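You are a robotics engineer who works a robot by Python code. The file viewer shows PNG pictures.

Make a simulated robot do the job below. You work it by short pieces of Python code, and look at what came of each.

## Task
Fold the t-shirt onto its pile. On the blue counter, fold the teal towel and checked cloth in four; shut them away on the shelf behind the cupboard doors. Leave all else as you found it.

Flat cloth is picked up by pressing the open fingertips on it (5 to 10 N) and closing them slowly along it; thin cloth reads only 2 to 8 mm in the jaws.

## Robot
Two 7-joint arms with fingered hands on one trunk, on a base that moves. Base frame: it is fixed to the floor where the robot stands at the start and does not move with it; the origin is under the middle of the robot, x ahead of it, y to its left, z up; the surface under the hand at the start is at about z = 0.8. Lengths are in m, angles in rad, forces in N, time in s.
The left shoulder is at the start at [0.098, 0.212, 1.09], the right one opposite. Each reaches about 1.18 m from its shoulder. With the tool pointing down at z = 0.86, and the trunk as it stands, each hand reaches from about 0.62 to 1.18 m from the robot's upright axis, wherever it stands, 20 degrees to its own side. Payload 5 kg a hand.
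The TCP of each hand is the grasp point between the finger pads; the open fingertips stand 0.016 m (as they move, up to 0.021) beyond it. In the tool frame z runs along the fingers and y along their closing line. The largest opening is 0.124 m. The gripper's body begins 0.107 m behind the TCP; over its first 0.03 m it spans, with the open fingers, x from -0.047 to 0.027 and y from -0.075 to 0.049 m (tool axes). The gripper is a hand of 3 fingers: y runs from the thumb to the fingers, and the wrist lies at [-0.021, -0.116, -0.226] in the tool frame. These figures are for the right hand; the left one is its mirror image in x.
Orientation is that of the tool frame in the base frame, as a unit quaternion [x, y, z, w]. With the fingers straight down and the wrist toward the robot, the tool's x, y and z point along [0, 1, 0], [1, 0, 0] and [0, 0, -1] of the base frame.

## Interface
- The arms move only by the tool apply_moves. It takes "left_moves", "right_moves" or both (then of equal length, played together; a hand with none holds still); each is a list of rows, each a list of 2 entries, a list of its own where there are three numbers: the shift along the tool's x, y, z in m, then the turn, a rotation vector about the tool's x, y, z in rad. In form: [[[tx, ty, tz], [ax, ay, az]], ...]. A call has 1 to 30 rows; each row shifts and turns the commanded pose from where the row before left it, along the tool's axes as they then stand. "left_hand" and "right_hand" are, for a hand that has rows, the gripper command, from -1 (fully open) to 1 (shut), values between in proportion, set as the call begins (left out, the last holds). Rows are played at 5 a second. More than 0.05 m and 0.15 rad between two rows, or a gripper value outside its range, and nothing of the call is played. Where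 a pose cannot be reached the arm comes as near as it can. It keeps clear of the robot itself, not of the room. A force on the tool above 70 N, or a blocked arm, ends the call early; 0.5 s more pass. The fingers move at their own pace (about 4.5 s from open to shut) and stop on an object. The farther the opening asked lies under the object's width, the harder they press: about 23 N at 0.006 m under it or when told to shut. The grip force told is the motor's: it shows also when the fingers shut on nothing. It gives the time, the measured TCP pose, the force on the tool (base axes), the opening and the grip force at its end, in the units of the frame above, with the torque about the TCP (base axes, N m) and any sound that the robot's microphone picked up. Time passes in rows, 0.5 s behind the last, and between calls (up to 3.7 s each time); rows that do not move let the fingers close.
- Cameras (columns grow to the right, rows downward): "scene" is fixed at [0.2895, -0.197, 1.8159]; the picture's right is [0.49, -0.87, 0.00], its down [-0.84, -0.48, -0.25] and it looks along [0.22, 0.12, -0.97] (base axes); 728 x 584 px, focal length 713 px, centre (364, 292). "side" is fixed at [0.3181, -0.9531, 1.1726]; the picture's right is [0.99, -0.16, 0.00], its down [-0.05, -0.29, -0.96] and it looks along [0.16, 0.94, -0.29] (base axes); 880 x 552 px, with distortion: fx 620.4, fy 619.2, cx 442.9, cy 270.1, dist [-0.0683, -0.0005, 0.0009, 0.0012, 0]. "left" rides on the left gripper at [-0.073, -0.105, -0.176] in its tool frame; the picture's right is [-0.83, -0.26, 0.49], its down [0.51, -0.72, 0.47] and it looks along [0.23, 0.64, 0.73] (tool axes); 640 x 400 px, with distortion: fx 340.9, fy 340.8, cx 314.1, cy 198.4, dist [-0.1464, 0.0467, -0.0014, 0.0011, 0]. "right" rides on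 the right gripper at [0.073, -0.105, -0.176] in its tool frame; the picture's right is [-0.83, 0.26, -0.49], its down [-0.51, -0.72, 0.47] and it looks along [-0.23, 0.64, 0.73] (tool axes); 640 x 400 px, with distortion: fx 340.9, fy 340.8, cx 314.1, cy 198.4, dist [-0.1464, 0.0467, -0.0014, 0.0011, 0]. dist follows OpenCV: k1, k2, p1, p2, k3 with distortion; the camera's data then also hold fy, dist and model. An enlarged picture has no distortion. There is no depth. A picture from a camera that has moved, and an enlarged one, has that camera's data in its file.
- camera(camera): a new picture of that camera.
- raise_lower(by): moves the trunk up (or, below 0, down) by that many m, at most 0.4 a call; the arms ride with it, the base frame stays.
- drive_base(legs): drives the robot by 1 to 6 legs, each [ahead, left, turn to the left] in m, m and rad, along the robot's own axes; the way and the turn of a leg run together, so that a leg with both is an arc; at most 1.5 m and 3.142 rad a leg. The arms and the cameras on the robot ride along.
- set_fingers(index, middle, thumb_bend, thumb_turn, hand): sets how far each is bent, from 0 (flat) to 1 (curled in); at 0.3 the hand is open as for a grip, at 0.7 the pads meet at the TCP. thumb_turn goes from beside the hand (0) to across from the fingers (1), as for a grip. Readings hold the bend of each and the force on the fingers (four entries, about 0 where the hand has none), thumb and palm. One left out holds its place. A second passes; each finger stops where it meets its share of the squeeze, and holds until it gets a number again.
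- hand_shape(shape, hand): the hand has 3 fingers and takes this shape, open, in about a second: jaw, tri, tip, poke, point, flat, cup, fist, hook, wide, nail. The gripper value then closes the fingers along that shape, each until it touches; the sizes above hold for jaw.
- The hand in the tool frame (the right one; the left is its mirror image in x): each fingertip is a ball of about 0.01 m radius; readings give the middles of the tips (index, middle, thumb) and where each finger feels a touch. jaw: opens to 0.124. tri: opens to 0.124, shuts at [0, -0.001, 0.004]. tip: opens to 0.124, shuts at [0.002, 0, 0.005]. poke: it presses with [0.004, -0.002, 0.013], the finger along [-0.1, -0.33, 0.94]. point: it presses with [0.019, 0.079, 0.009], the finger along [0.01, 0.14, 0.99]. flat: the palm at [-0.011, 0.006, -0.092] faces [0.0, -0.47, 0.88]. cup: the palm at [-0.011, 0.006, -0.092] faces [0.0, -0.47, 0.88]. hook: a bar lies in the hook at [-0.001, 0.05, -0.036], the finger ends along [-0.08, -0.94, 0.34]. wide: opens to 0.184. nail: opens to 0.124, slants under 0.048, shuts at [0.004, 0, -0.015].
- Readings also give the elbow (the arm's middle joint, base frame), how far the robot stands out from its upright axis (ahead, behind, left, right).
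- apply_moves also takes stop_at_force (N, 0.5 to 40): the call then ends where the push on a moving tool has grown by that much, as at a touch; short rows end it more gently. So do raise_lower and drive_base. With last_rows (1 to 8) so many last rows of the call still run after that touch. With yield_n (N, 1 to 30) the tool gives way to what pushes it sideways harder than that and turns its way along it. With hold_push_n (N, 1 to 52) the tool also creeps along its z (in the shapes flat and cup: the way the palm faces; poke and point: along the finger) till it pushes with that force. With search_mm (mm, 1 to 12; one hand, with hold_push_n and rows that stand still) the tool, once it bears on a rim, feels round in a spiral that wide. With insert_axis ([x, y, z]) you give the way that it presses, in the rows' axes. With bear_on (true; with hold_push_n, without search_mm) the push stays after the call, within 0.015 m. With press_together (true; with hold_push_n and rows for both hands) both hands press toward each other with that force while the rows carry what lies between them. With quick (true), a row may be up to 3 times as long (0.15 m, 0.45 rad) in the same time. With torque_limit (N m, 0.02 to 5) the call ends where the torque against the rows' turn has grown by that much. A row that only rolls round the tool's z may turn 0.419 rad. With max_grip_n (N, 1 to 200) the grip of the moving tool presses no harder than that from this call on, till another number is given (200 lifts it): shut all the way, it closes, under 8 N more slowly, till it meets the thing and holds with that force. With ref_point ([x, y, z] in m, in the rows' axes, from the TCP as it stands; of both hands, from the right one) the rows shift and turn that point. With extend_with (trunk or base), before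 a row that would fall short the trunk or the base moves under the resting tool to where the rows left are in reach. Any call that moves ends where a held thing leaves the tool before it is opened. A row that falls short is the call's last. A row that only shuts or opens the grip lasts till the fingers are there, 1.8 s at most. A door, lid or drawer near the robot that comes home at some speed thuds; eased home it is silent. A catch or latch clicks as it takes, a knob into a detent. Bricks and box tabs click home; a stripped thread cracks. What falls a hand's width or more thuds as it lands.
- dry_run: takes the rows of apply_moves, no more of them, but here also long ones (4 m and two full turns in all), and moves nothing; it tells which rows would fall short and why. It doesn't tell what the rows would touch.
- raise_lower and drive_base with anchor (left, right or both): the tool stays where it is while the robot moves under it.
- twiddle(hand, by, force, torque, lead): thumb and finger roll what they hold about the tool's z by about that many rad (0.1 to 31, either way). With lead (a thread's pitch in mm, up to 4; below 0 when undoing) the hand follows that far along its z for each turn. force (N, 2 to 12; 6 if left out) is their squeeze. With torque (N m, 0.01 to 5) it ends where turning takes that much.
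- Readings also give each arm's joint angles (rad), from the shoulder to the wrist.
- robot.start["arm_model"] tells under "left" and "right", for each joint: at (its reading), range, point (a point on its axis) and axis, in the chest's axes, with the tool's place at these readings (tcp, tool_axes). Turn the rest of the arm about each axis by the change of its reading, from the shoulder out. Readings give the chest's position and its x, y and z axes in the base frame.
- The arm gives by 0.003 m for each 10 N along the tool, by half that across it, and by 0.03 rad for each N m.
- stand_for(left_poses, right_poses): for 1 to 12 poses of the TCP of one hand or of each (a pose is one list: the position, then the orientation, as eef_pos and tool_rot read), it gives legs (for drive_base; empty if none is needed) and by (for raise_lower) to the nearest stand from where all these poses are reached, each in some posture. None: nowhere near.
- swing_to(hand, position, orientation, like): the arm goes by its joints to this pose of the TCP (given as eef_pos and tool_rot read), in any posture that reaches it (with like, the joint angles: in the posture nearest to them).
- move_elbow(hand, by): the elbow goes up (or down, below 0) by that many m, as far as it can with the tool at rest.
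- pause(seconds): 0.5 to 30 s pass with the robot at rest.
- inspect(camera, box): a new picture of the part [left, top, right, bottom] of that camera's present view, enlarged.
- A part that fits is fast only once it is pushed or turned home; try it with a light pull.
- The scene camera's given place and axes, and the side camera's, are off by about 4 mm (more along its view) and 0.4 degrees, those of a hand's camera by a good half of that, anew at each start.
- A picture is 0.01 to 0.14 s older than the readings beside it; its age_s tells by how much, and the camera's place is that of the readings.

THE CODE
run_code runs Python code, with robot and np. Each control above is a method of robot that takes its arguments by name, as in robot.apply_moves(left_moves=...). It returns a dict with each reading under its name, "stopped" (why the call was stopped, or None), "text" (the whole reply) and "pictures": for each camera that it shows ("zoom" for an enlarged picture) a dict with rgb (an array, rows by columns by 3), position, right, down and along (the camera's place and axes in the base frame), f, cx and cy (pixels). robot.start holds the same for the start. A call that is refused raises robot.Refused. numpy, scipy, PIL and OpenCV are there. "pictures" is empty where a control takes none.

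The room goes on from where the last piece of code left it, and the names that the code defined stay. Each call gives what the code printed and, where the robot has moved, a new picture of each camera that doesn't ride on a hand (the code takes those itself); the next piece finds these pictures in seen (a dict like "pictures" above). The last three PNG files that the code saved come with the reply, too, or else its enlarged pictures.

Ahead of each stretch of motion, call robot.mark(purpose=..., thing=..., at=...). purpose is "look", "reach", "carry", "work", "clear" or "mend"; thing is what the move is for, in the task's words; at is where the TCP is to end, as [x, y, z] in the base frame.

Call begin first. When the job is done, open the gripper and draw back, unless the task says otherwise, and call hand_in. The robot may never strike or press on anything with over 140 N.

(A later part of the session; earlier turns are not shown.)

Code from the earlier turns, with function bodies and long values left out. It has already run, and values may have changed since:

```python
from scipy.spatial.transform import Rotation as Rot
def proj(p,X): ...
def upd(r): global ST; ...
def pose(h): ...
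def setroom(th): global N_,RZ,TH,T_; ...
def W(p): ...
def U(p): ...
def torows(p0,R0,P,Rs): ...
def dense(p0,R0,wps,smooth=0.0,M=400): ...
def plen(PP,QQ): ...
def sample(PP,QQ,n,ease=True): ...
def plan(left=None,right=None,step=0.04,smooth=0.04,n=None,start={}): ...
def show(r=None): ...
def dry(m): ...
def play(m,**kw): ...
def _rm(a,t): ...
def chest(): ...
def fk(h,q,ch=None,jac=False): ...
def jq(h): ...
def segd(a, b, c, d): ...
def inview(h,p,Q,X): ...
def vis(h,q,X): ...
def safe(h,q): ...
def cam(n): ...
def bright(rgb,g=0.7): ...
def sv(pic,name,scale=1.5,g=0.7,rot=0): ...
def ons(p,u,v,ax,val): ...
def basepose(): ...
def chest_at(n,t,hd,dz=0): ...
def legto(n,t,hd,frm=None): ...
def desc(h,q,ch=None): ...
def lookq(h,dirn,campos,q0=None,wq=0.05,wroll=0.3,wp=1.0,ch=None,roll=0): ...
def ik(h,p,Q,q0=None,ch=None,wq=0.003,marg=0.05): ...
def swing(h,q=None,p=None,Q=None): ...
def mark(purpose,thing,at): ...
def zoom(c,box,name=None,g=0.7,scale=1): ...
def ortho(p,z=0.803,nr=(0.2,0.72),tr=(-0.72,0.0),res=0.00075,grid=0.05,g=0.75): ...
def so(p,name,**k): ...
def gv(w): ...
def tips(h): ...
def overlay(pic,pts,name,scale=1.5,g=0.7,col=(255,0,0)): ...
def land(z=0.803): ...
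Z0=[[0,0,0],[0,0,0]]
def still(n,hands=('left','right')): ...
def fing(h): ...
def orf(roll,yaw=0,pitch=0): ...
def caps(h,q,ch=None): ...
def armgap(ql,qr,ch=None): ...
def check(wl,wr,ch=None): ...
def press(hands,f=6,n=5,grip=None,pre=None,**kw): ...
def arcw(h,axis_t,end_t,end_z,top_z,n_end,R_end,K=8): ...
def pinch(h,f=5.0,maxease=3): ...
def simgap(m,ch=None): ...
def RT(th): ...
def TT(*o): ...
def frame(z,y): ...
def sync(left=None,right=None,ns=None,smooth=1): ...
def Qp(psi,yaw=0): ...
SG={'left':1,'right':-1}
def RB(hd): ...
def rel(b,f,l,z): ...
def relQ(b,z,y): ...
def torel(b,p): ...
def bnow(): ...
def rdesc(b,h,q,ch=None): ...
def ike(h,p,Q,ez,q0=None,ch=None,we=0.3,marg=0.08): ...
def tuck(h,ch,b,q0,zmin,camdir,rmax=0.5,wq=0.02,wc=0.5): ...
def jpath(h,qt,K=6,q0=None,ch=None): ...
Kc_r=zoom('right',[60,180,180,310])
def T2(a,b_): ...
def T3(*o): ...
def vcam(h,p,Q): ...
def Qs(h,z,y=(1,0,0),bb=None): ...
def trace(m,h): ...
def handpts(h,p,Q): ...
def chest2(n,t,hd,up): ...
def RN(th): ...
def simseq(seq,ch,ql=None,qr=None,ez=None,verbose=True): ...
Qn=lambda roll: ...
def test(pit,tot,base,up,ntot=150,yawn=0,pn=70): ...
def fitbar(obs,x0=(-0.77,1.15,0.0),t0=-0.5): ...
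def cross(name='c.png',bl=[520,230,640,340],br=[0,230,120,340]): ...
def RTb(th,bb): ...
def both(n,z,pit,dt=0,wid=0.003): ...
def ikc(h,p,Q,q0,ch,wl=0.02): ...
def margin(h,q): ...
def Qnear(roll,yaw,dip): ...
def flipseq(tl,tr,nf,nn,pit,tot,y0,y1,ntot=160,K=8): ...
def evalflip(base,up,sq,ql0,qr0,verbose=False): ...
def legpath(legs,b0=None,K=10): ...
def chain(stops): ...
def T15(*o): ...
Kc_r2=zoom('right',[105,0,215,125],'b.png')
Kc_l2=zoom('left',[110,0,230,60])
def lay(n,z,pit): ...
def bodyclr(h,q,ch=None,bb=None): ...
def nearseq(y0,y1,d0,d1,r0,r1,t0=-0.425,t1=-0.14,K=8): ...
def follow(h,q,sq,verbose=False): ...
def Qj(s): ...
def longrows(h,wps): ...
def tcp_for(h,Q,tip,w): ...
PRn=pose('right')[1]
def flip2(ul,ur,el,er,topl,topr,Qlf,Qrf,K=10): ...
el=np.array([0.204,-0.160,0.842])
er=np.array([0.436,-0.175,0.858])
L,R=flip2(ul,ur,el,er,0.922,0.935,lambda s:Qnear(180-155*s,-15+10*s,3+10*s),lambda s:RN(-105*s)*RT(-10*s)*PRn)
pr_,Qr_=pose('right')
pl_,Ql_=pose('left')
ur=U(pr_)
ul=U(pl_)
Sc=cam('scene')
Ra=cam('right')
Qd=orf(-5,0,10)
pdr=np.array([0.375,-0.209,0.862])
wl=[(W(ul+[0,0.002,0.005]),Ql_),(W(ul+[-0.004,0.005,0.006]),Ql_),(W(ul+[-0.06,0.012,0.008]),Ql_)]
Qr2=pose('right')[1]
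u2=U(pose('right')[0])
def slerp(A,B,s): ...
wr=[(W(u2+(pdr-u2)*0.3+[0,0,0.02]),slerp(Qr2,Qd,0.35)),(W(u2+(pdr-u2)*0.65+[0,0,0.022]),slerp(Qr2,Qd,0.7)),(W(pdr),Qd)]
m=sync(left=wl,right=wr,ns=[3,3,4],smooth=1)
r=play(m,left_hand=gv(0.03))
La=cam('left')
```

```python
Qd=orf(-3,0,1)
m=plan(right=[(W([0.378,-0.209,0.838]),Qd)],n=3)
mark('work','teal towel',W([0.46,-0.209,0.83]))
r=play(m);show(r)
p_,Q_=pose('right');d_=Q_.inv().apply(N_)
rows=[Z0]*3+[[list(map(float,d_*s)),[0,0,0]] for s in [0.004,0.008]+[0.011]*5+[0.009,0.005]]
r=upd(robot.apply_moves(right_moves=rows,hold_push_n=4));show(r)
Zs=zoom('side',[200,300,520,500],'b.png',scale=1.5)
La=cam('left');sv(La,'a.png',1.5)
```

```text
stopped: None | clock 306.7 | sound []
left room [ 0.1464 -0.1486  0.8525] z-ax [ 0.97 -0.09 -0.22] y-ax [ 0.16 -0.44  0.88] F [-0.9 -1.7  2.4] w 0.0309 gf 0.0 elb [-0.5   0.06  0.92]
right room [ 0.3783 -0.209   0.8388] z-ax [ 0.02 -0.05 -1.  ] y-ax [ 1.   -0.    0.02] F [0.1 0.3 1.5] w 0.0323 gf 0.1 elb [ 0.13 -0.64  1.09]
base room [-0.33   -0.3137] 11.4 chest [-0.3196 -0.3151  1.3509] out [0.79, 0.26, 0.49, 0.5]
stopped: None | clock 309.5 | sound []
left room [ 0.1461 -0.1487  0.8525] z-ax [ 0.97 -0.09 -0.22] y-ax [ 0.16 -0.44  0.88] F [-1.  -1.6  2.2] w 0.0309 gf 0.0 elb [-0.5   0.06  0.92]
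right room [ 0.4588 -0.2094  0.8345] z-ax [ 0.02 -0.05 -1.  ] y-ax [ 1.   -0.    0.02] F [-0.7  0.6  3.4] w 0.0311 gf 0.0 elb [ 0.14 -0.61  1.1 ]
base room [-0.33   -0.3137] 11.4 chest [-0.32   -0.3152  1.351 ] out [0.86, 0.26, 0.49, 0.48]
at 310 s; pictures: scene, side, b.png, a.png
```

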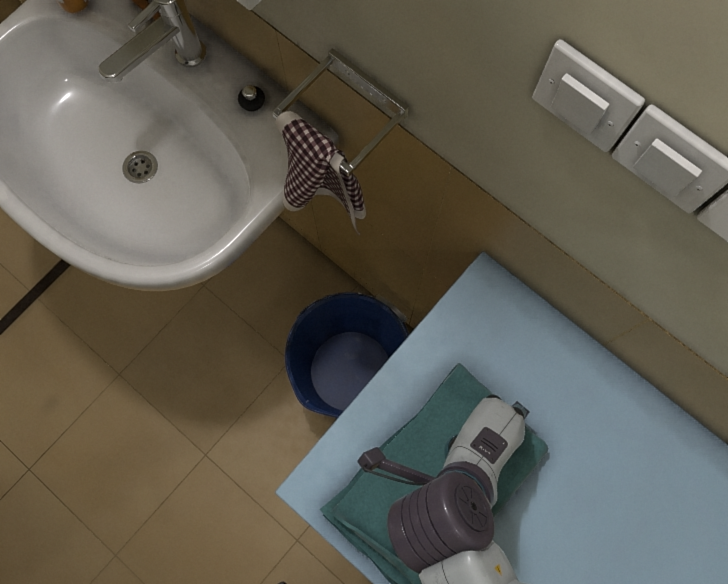

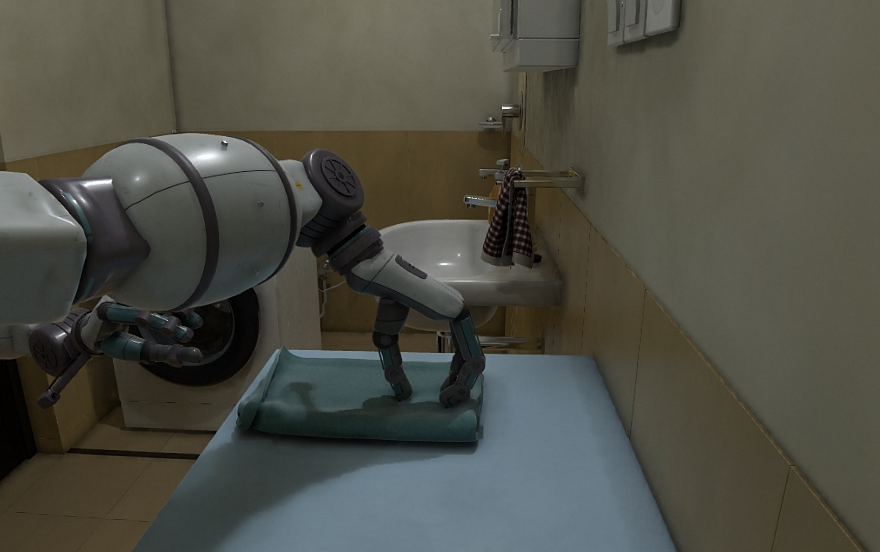

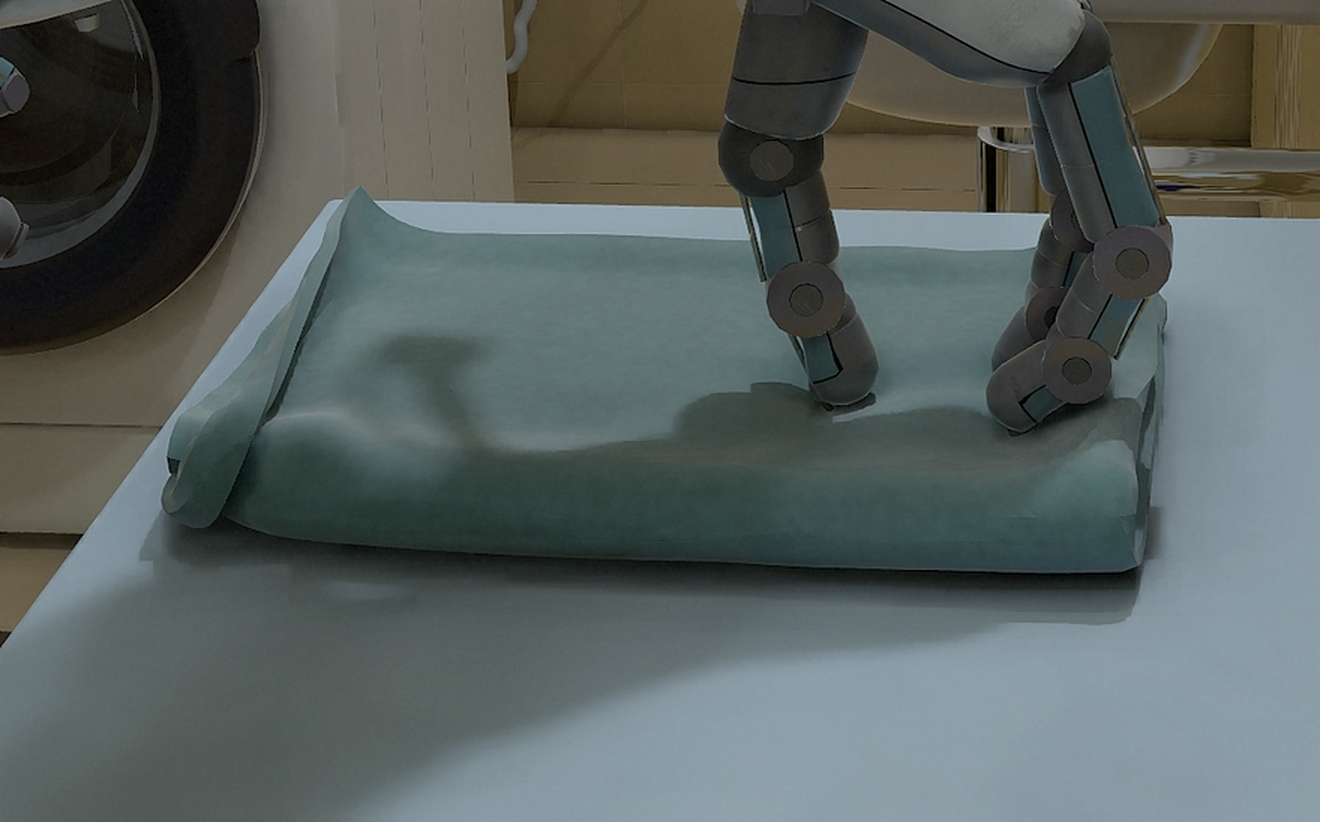

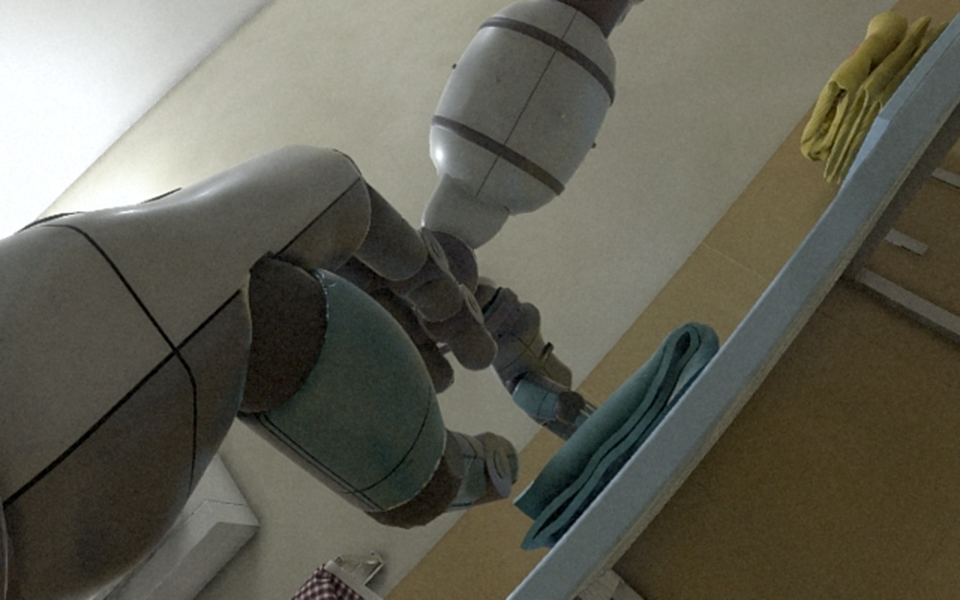

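```python
Ks=zoom('scene',[262,95,392,235],'a.png',scale=1.6);Kd=zoom('side',[462,155,562,275],'b.png',scale=1.5)
sv(Kc_r2,'c.png',2.2)
```

```text
at 310 s; pictures: a.png, b.png, c.png
```

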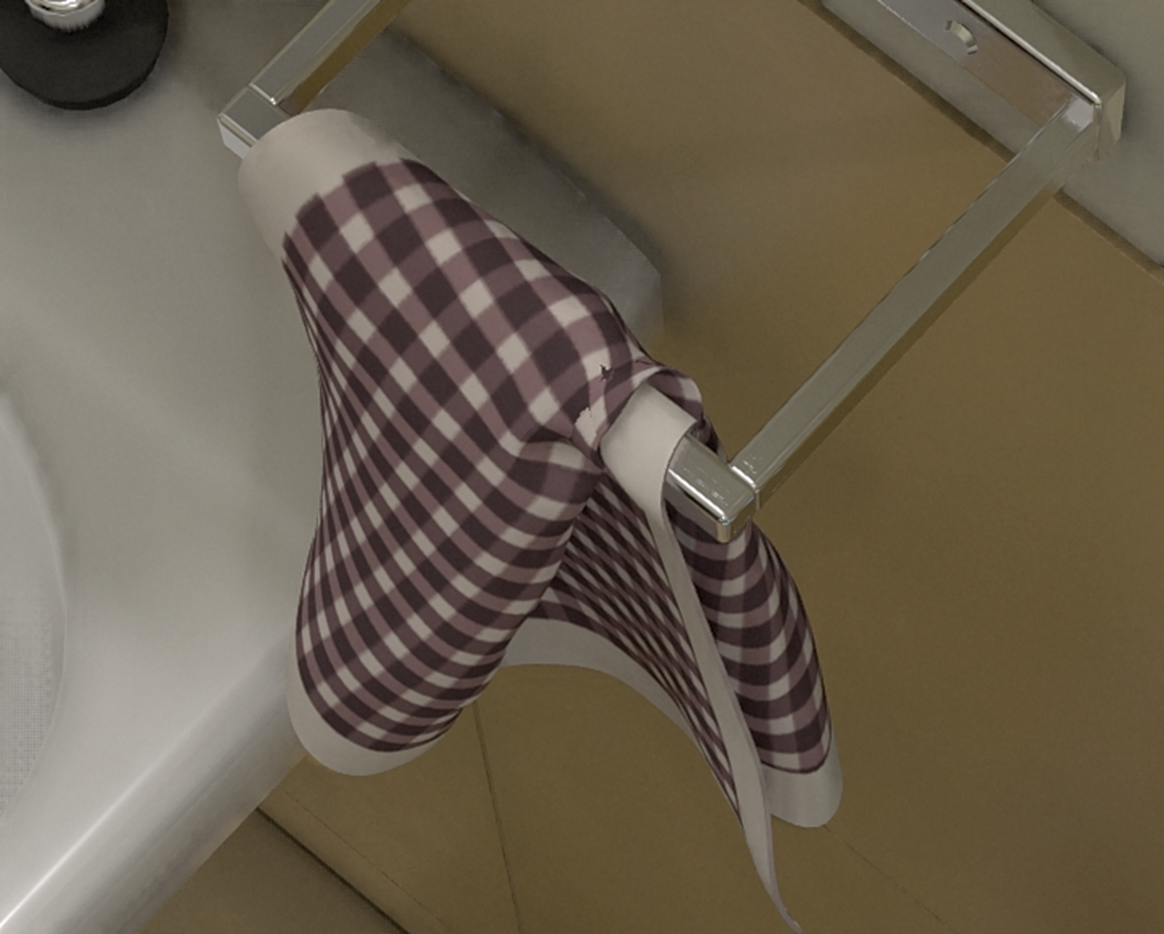

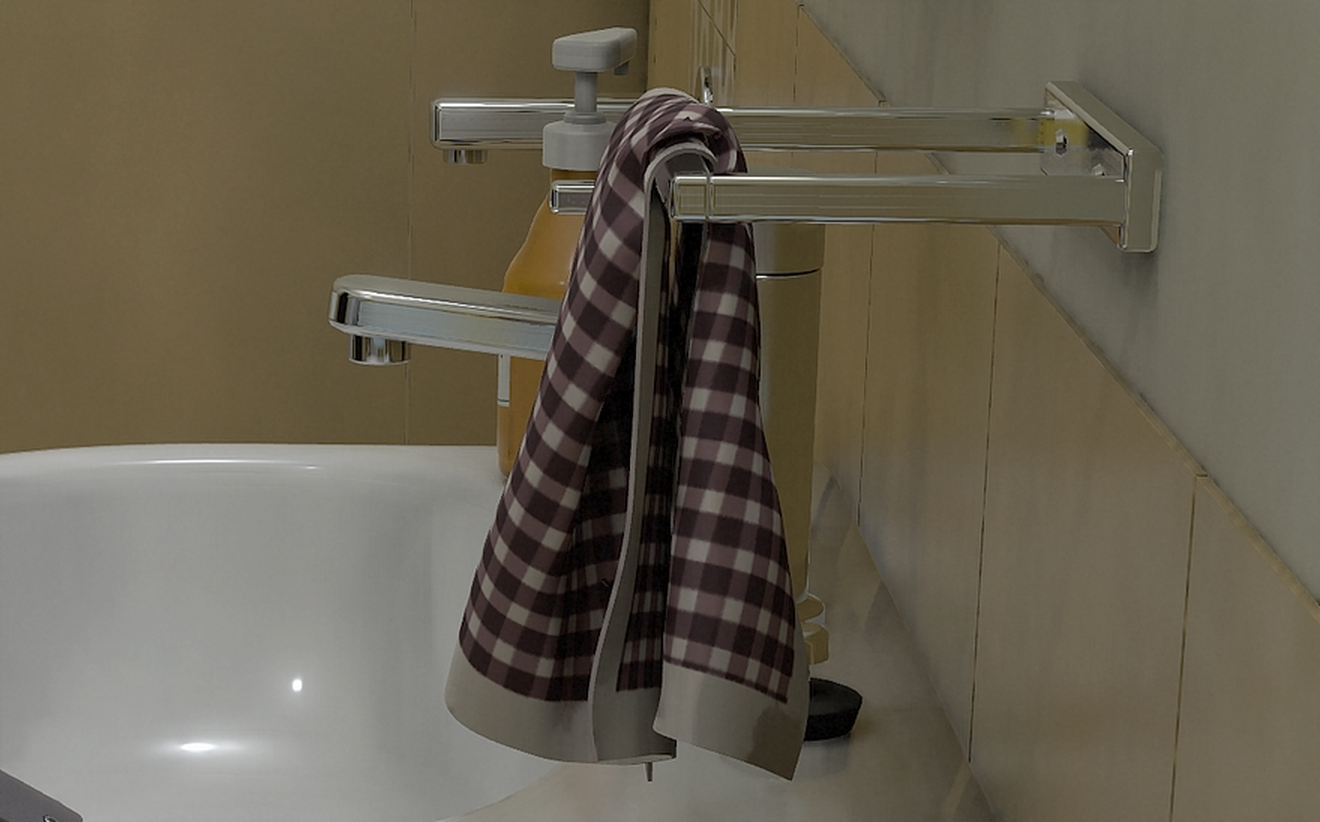

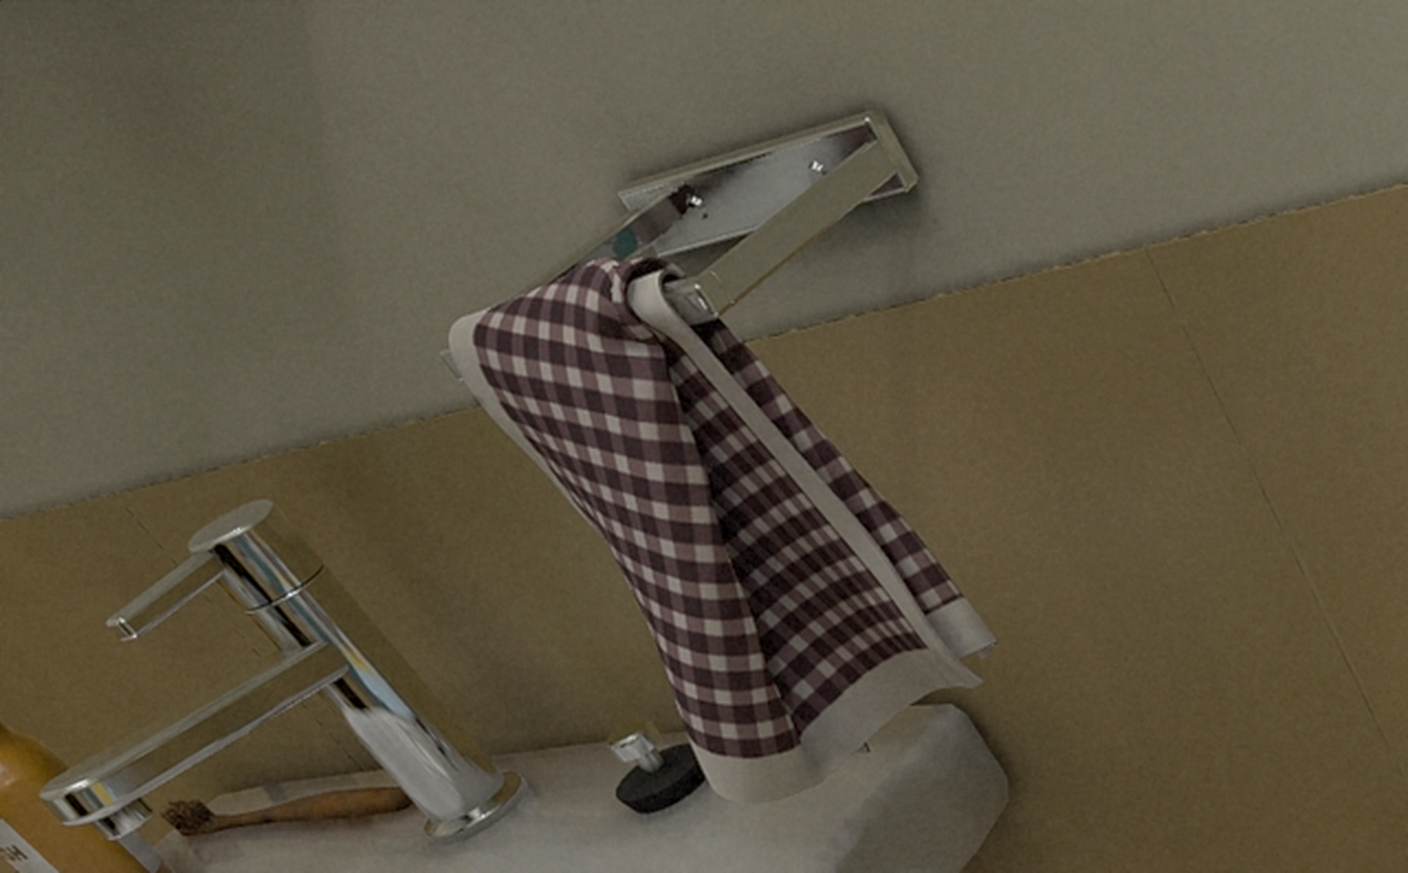

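```python
Sd0=cam('side');Sc=cam('scene')
def TK(a,b_): 
    x,e=TT((Ks,a[0]/1.6,a[1]/1.6),(Kd,b_[0]/1.5,b_[1]/1.5));return x.round(4),np.round(e,4)
print('bar near end top front',TK((722,520),(673,178)))
print('bar near end top back',TK((755,490),(708,177)))
print('plate near top',TK((1125,75),(1160,148)))
print('hem top near',TK((685,440),(680,148)))
print('front corner',TK((800,931),(597,760)))
print('back bulge/corner',TK((828,826),(795,778)))
print('front bulge bottom',TK((300,745),(446,705)))
z_=1.045
for nm,uv in dict(farend_f=(220,118),farend_b=(248,86),farhem_edge=(268,135),farhem_in=(340,185),pleat=(622,405),neararm_face=(733,463),fararm_face=(275,103)).items(): print(nm,ons(Ks,uv[0]/1.6,uv[1]/1.6,2,z_).round(4))
c=ons(Sd0,580,68,0,0.684);print('cab wall corner',c,ons(Sd0,517,72,1,c[1]),ons(Sc,251,10,0,0.684))
Zd=zoom('side',[470,0,600,90],'a.png',scale=1.2);Zc=zoom('scene',[90,0,290,130],'b.png',scale=1.4)
```

```text
bar near end top front (array([0.5781, 0.1098, 1.0231]), array([0.0007, 0.0007]))
bar near end top back (array([0.5862, 0.109 , 1.0235]), array([0.0006, 0.0006]))
plate near top (array([0.6898, 0.1094, 1.0307]), array([0.0005, 0.0005]))
hem top near (array([0.582 , 0.1232, 1.0286]), array([0.0009, 0.0009]))
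front corner (array([0.5624, 0.0786, 0.8915]), array([0.0007, 0.0007]))
back bulge/corner (array([0.5988, 0.0922, 0.8805]), array([0.0125, 0.0125]))
front bulge bottom (array([0.5298, 0.1899, 0.8731]), array([0.001, 0.001]))
farend_f [0.5701 0.222  1.045 ]
farend_b [0.5781 0.2225 1.045 ]
farhem_edge [0.5733 0.2132 1.045 ]
farhem_in [0.5744 0.1969 1.045 ]
pleat [0.5753 0.1306 1.045 ]
neararm_face [0.5798 0.1086 1.045 ]
fararm_face [0.5787 0.2166 1.045 ]
cab wall corner [0.684  0.1733 1.1971] [0.5832 0.1733 1.1902] [0.684  0.3775 0.9809]
at 310 s; pictures: a.png, b.png
```

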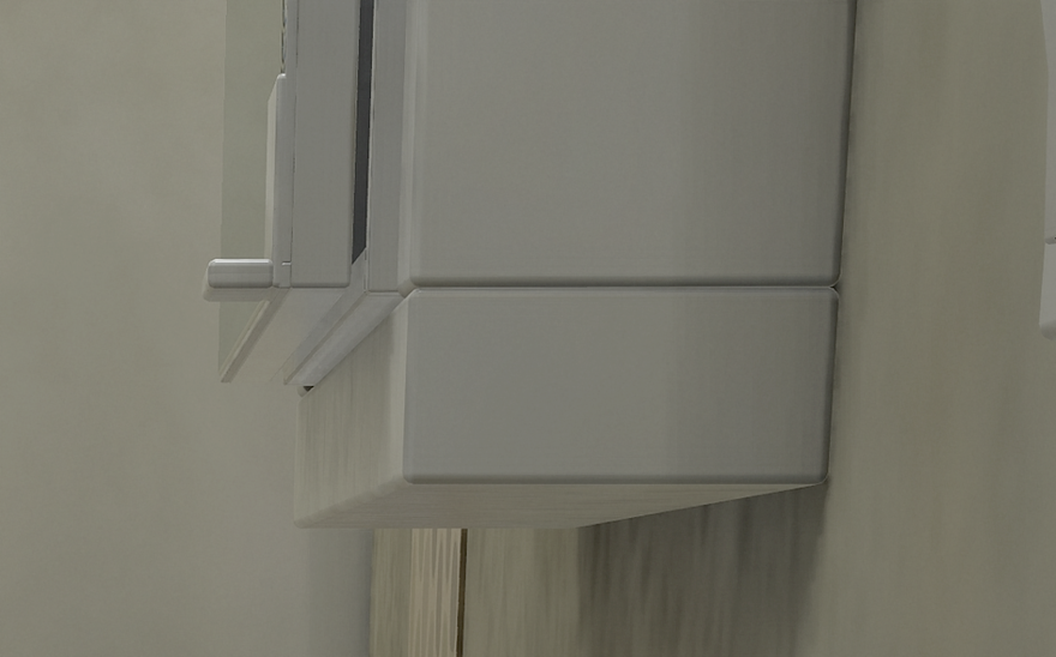

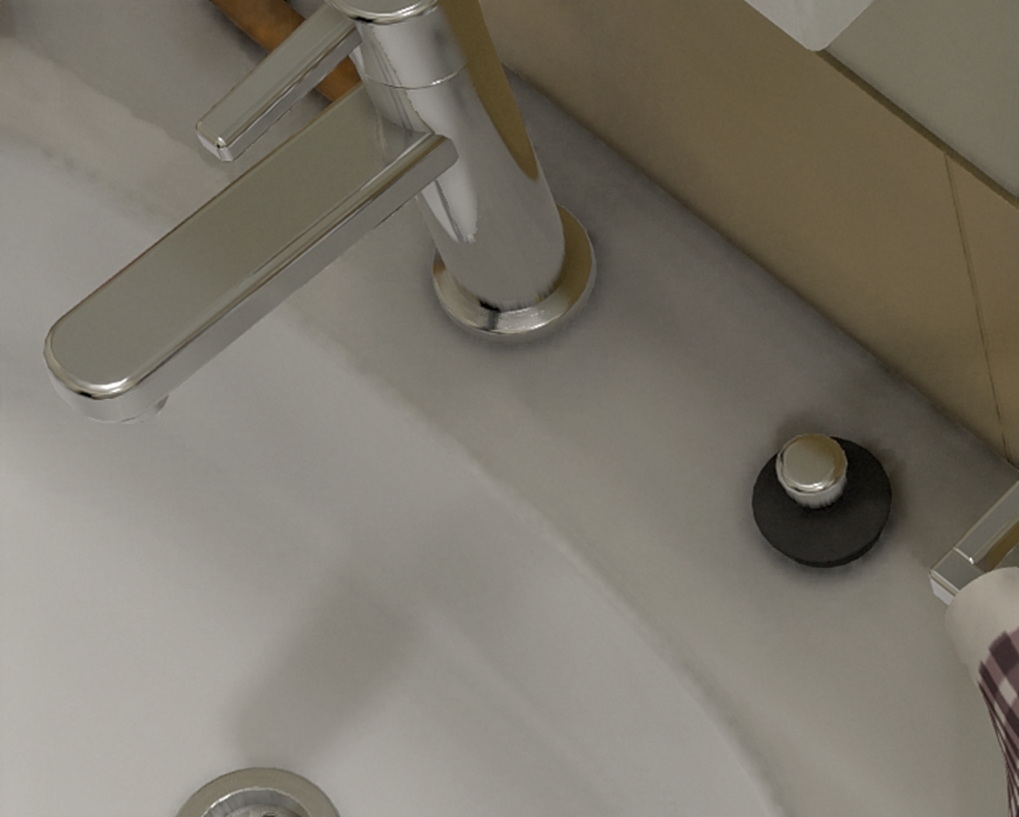

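```python
print('cab',TT((Zd,405/1.2,482/1.2),(Zc,818/1.4,48/1.4)))
print('lever tip',TT((Zc,222/1.4,150/1.4),(Kd,552/1.5,195/1.5)),'spout',TT((Zc,70/1.4,385/1.4),(Kd,335/1.5,290/1.5)))
Kz=zoom('scene',[270,100,360,190]);so(Kz,'a.png',z=1.034,nr=(0.54,0.62),tr=(0.10,0.24),res=0.000125,grid=0.01)
sv(Kc_r,'b.png',2);sv(Kc_l2,'c.png',1.5)
```

```text
cab (array([0.5896, 0.2427, 1.2017]), [0.0009, 0.0009])
lever tip (array([0.5682, 0.4925, 0.9587]), [0.0023, 0.0023]) spout (array([0.4983, 0.4947, 0.927 ]), [0.0025, 0.0025])
at 310 s; pictures: a.png, b.png, c.png
```

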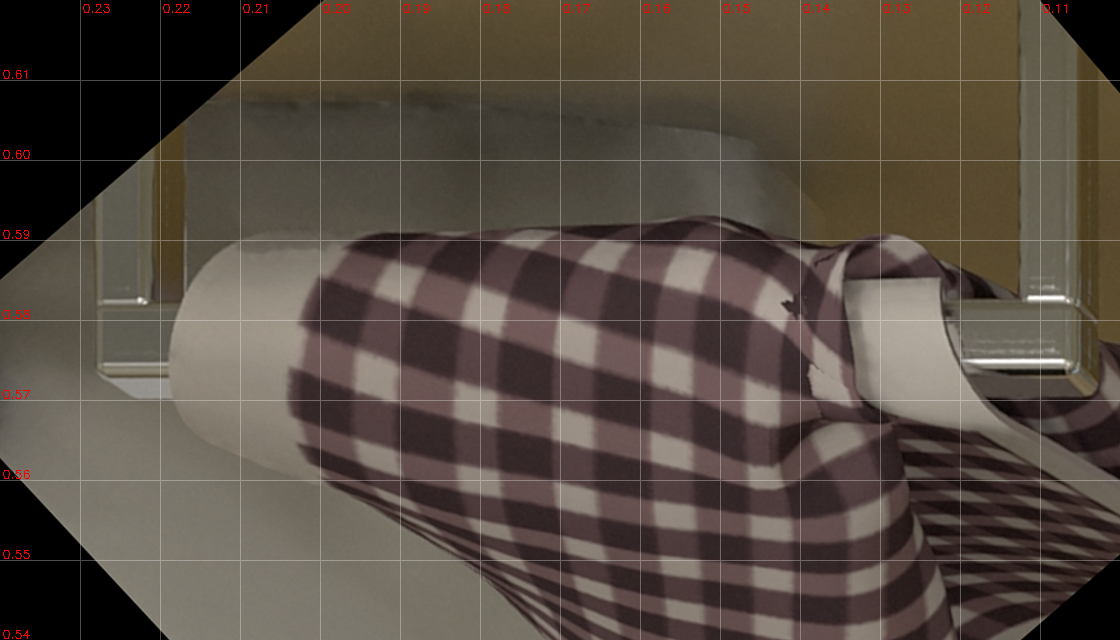

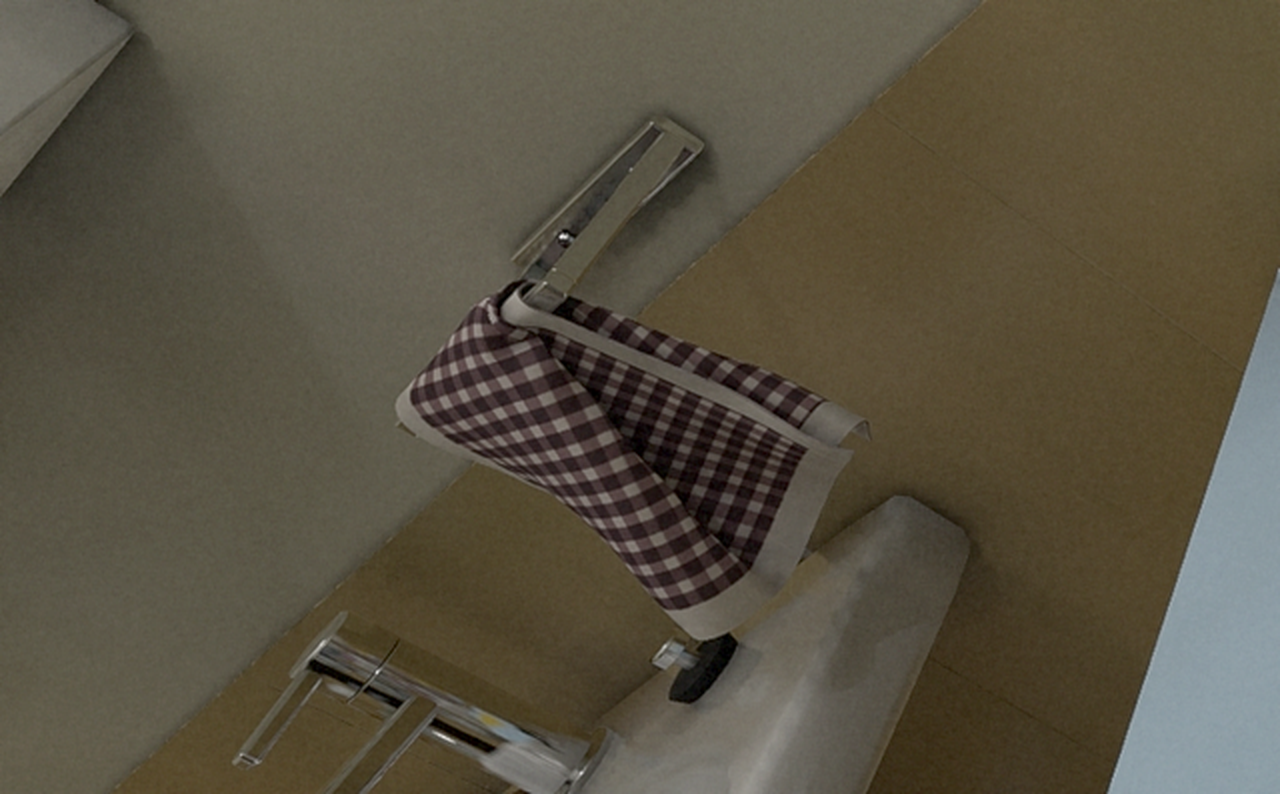

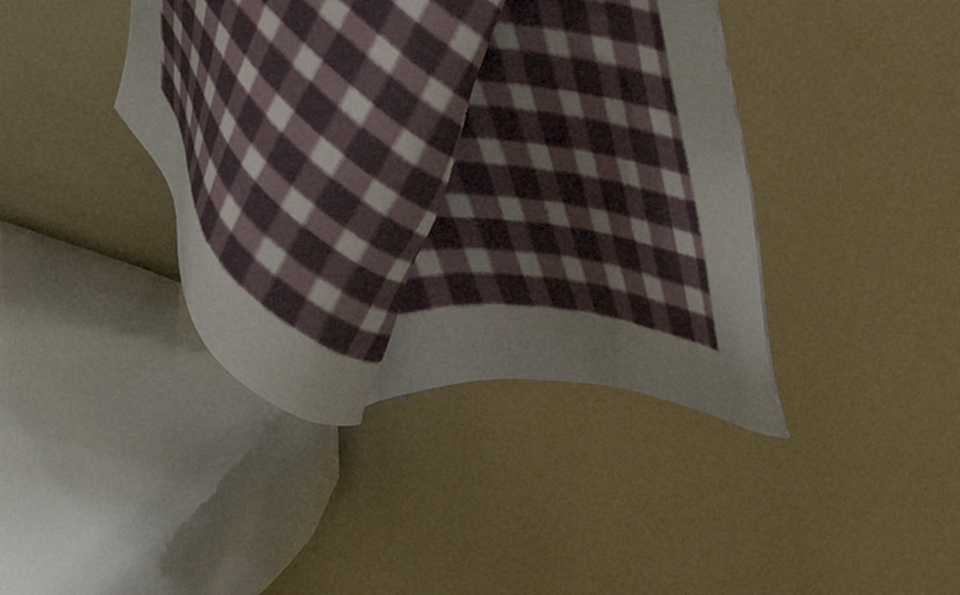

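```python
def handsph(h,p,Q,w=0.03):
    "spheres (room) that stand for the hand at opening w"
    a=0.01+w/2;S=[]
    for x in(0.0085,-0.016):
        S+=[(x,a,0.005,0.0105),(x,a+0.009,-0.006,0.011),(x,a*0.8+0.023,-0.018,0.013),(x,a*0.55+0.038,-0.042,0.014),(x,a*0.25+0.043,-0.065,0.012),(x,0.04,-0.09,0.016)]
    S+=[(0,-a,0.004,0.0105),(0,-a*0.85-0.014,-0.018,0.013),(0,-a*0.6-0.03,-0.045,0.015),(0,-0.055,-0.08,0.02),(-0.01,0.0,-0.115,0.032),(-0.01,-0.035,-0.135,0.035),(-0.015,-0.075,-0.175,0.042),(-0.021,-0.116,-0.226,0.06)]
    S=np.array(S);return U(p+Q.apply(S[:,:3]*[-SG[h],1,1])),S[:,3]
def boxd(X,r,lo,hi):
    d=np.maximum(np.maximum(np.array(lo)-X,X-np.array(hi)),0);return (np.linalg.norm(d,axis=1)-r)
OB={'cab':([0.588,0.24,1.198],[0.7,0.75,1.25]),'door':([0.535,0.24,1.24],[0.7,0.75,1.8]),'fararm':([0.578,0.2255,1.012],[0.69,0.235,1.024]),'neararm':([0.578,0.109,1.012],[0.69,0.118,1.024]),'bar':([0.578,0.109,1.012],[0.5865,0.235,1.024]),'wall':([0.682,-2,0],[1,2,2]),'tap':([0.495,0.47,0.8],[0.68,0.52,0.99]),'sink':([0.27,0.2,0.6],[0.68,0.8,0.85]),'counter':([0.228,-0.70,0.78],[0.69,-0.058,0.80])}
def clr(h,p,Q,w=0.03,ob=None,off=(0,0,0)):
    X,r=handsph(h,p,Q,w);X=X+off;return {k:round(float(boxd(X,r,*v).min()),3) for k,v in (ob or OB).items()}
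def minclr(m,h,w=0.03,ob=None,off=(0,0,0)):
    C=[clr(h,p,Q,w,ob,off) for p,Q in trace(m,h)];return {k:min(c[k] for c in C) for k in C[0]}
QLk=frame((0.42,-0.42,-0.80),(1,0,0));QRk=frame((0.28,0.735,-0.615),(1,0,0))
gk=np.array([0.582,0.190,1.022])
print(U(W(gk)+QLk.apply([[-0.0085,0.0145,0.005],[0.016,0.0145,0.005],[0,-0.0145,0.004]])).round(4))
print('grip',clr('left',W(gk),QLk,0.009));print('open',clr('left',W(gk),QLk,0.03))
prek=np.array([0.556,0.205,1.068]);print('pre',clr('left',W(prek),QLk,0.03))
pullk=np.array([0.572,0.265,1.062]);print('pull',clr('left',W(pullk),QLk,0.0), clr('left',W(pullk),RN(-20)*QLk,0.0))
for P_,Q_ in((gk,QLk),(pullk,RN(-20)*QLk)):
    q,e=ike('left',W(P_),Q_,1.12,np.array([1.2,0.6,-0.6,1.0,1.0,-1.0,0.8]));print(e,end='');desc('left',q)
q,e=ike('right',W([0.582,0.15,1.022]),QRk,1.12);print(e,end='');desc('right',q);print(jq('left'),jq('right'))
```

```text
[[0.5973 0.1832 1.0273]
 [0.5973 0.2049 1.016 ]
 [0.5705 0.1855 1.0134]]
grip {'cab': 0.07, 'door': 0.098, 'fararm': 0.004, 'neararm': 0.055, 'bar': -0.003, 'wall': 0.062, 'tap': 0.213, 'sink': 0.154, 'counter': 0.313}
open {'cab': 0.07, 'door': 0.098, 'fararm': 0.004, 'neararm': 0.057, 'bar': 0.007, 'wall': 0.056, 'tap': 0.213, 'sink': 0.15, 'counter': 0.309}
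pre {'cab': 0.035, 'door': 0.057, 'fararm': 0.032, 'neararm': 0.086, 'bar': 0.031, 'wall': 0.082, 'tap': 0.233, 'sink': 0.195, 'counter': 0.351}
pull {'cab': 0.032, 'door': 0.059, 'fararm': 0.032, 'neararm': 0.135, 'bar': 0.032, 'wall': 0.074, 'tap': 0.184, 'sink': 0.194, 'counter': 0.398} {'cab': 0.05, 'door': 0.084, 'fararm': 0.032, 'neararm': 0.135, 'bar': 0.032, 'wall': 0.074, 'tap': 0.147, 'sink': 0.189, 'counter': 0.398}
1.357541162823469e-05 q [ 1.17  0.58 -0.58  0.99  1.35 -0.65 -0.07] tcp [0.58 0.19 1.02] cam [0.41 0.18 1.16] along [ 0.89  0.02 -0.45] right [-0.03 -0.99 -0.1 ] elb [-0.05  0.21  1.12] wr [0.38 0.28 1.15]
0.0006872628683732181 q [ 1.24  0.36  0.19  0.67  1.15 -1.06 -0.33] tcp [0.57 0.26 1.06] cam [0.4  0.3  1.19] along [ 0.89 -0.13 -0.43] right [-0.03 -0.97  0.24] elb [0.01 0.14 1.13] wr [0.37 0.39 1.15]
1.4722660474482452e-05 q [ 1.28 -0.13 -0.93  0.83 -0.   -0.62  1.76] tcp [0.58 0.15 1.02] cam [0.43 0.09 1.17] along [ 0.82  0.25 -0.51] right [ 0.11 -0.95 -0.29] elb [ 0.13 -0.35  1.12] wr [ 0.41 -0.    1.12]
[-0.099  0.445 -0.405  1.892  0.124  0.555 -0.335] [ 1.215  0.436 -1.285  1.48   0.382 -1.335  1.257]
at 310 s; pictures: none, as the robot has not moved
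```

```python
prek=np.array([0.545,0.205,1.072]);waitr=np.array([0.515,0.055,1.075])
qk,e=ike('left',W(prek),QLk,1.10,np.array([1.2,0.6,-0.6,1.0,1.3,-0.7,0.0]));desc('left',qk)
jp=jpath('left',qk,K=5)
for p,Q in jp: print(U(p).round(2),end=' ')
wl=[(W(x),jp[i][1]) for i,x in enumerate([(0.17,-0.10,0.93),(0.27,-0.02,1.0),(0.37,0.07,1.05),(0.465,0.15,1.075)])]+[(W(prek),QLk)]
ur=U(pose('right')[0]);Qr=pose('right')[1]
wr=[(W(ur+[0,0,0.05]),Qr),(W([0.47,-0.15,0.97]),slerp(Qr,QRk,0.35)),(W([0.49,-0.04,1.04]),slerp(Qr,QRk,0.75)),(W(waitr),QRk)]
m=plan(left=wl,right=wr,step=0.04,smooth=0.04);print('\n',len(m['left_moves']))
g=simgap(m);print(g[0],g[1]);[desc(h,g[2][h]) for h in SG]
print(minclr(m,'left'),minclr(m,'right'));dry(m)
```

```text
q [ 1.09  0.6  -0.37  1.16  1.2  -0.81  0.02] tcp [0.54 0.2  1.07] cam [0.38 0.19 1.21] along [ 0.89  0.02 -0.45] right [-0.03 -0.99 -0.1 ] elb [-0.08  0.21  1.1 ] wr [0.34 0.3  1.2 ]
[ 0.27 -0.06  0.82] [0.38 0.02 0.82] [0.46 0.1  0.87] [0.52 0.16 0.95] [0.54 0.2  1.07] 
 18
(np.float64(0.091), 'fing', 'fing') 15
 q [ 1.05  0.46 -0.13  1.16  1.04 -0.94 -0.07] tcp [0.54 0.2  1.07] cam [0.38 0.19 1.21] along [ 0.89  0.02 -0.45] right [-0.03 -0.99 -0.1 ] elb [-0.06  0.17  1.07] wr [0.34 0.3  1.2 ]
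 q [ 1.2   0.15 -0.99  1.4   0.09 -0.91  1.79] tcp [0.51 0.05 1.08] cam [ 0.36 -0.01  1.22] along [ 0.82  0.25 -0.51] right [ 0.11 -0.95 -0.29] elb [ 0.14 -0.48  1.08] wr [ 0.34 -0.1   1.18]
{'cab': 0.041, 'door': 0.057, 'fararm': 0.036, 'neararm': 0.083, 'bar': 0.036, 'wall': 0.093, 'tap': 0.236, 'sink': 0.199, 'counter': 0.079} {'cab': 0.209, 'door': 0.229, 'fararm': 0.17, 'neararm': 0.075, 'bar': 0.075, 'wall': 0.115, 'tap': 0.404, 'sink': 0.247, 'counter': 0.03}
every row is in reach
left fingertips at the last pose, as now bent (base frame): [[0.599, 0.084, 1.079], [0.603, 0.104, 1.069], [0.553, 0.09, 1.057]]
right fingertips at the last pose, as now bent (base frame): [[0.542, -0.048, 1.082], [0.538, -0.064, 1.063], [0.493, -0.033, 1.066]]
at 310 s; pictures: scene, side
```

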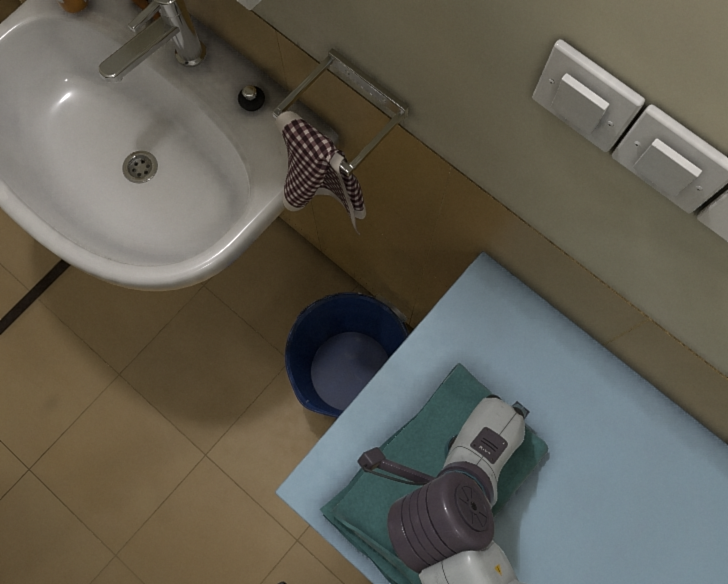

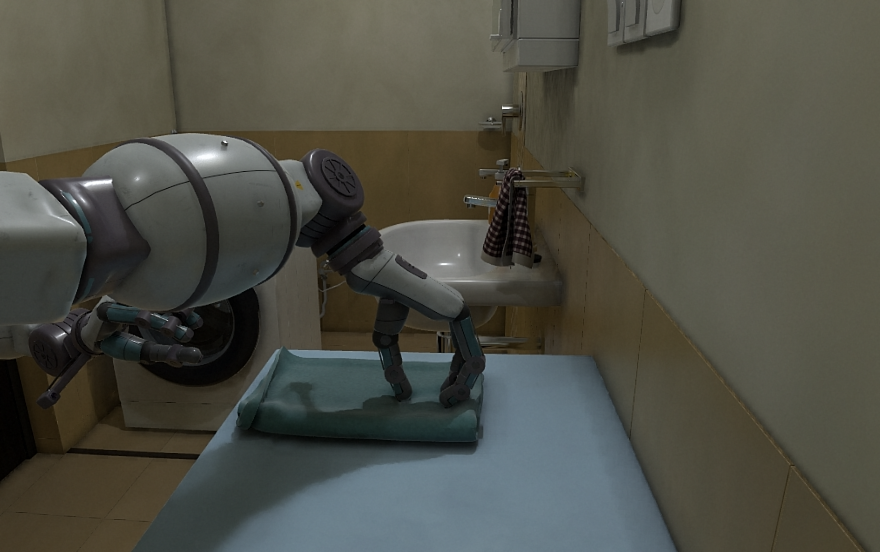

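```python
waitr=np.array([0.505,0.015,1.065])
wr=[(W(ur+[0,0,0.05]),Qr),(W([0.47,-0.16,0.97]),slerp(Qr,QRk,0.35)),(W([0.485,-0.07,1.035]),slerp(Qr,QRk,0.75)),(W(waitr),QRk)]
m=plan(left=wl,right=wr,step=0.038,smooth=0.04)
mark('reach','checked cloth',W(prek))
r=play(m,left_hand=gv(0.03));show(r);print(jq('left'),jq('right'))
Kl=cam('left');Kr=cam('right');sv(Kl,'a.png',2)
Zs=zoom('scene',[200,30,400,230]);overlay(Zs,tips('left'),'b.png',scale=1.5)
Zd=zoom('side',[440,110,580,230]);overlay(Zd,tips('left'),'c.png',scale=1.3)
```

```text
stopped: None | clock 313.6 | sound []
left room [0.5458 0.2044 1.0702] z-ax [ 0.42 -0.43 -0.8 ] y-ax [0.91 0.2  0.37] F [-1.3  0.9 -1. ] w 0.0309 gf 0.0 elb [-0.06  0.17  1.07]
right room [0.505  0.0161 1.0641] z-ax [ 0.28  0.73 -0.62] y-ax [ 0.96 -0.21  0.18] F [ 0.3 -0.3  2.2] w 0.0311 gf 0.1 elb [ 0.13 -0.52  1.07]
base room [-0.3299 -0.3138] 11.4 chest [-0.3196 -0.3152  1.3511] out [1.03, 0.26, 0.56, 0.39]
[ 1.052  0.478 -0.159  1.155  1.059 -0.932 -0.059] [ 1.152  0.227 -0.97   1.492  0.103 -0.922  1.772]
at 314 s; pictures: scene, side, a.png, b.png, c.png
```

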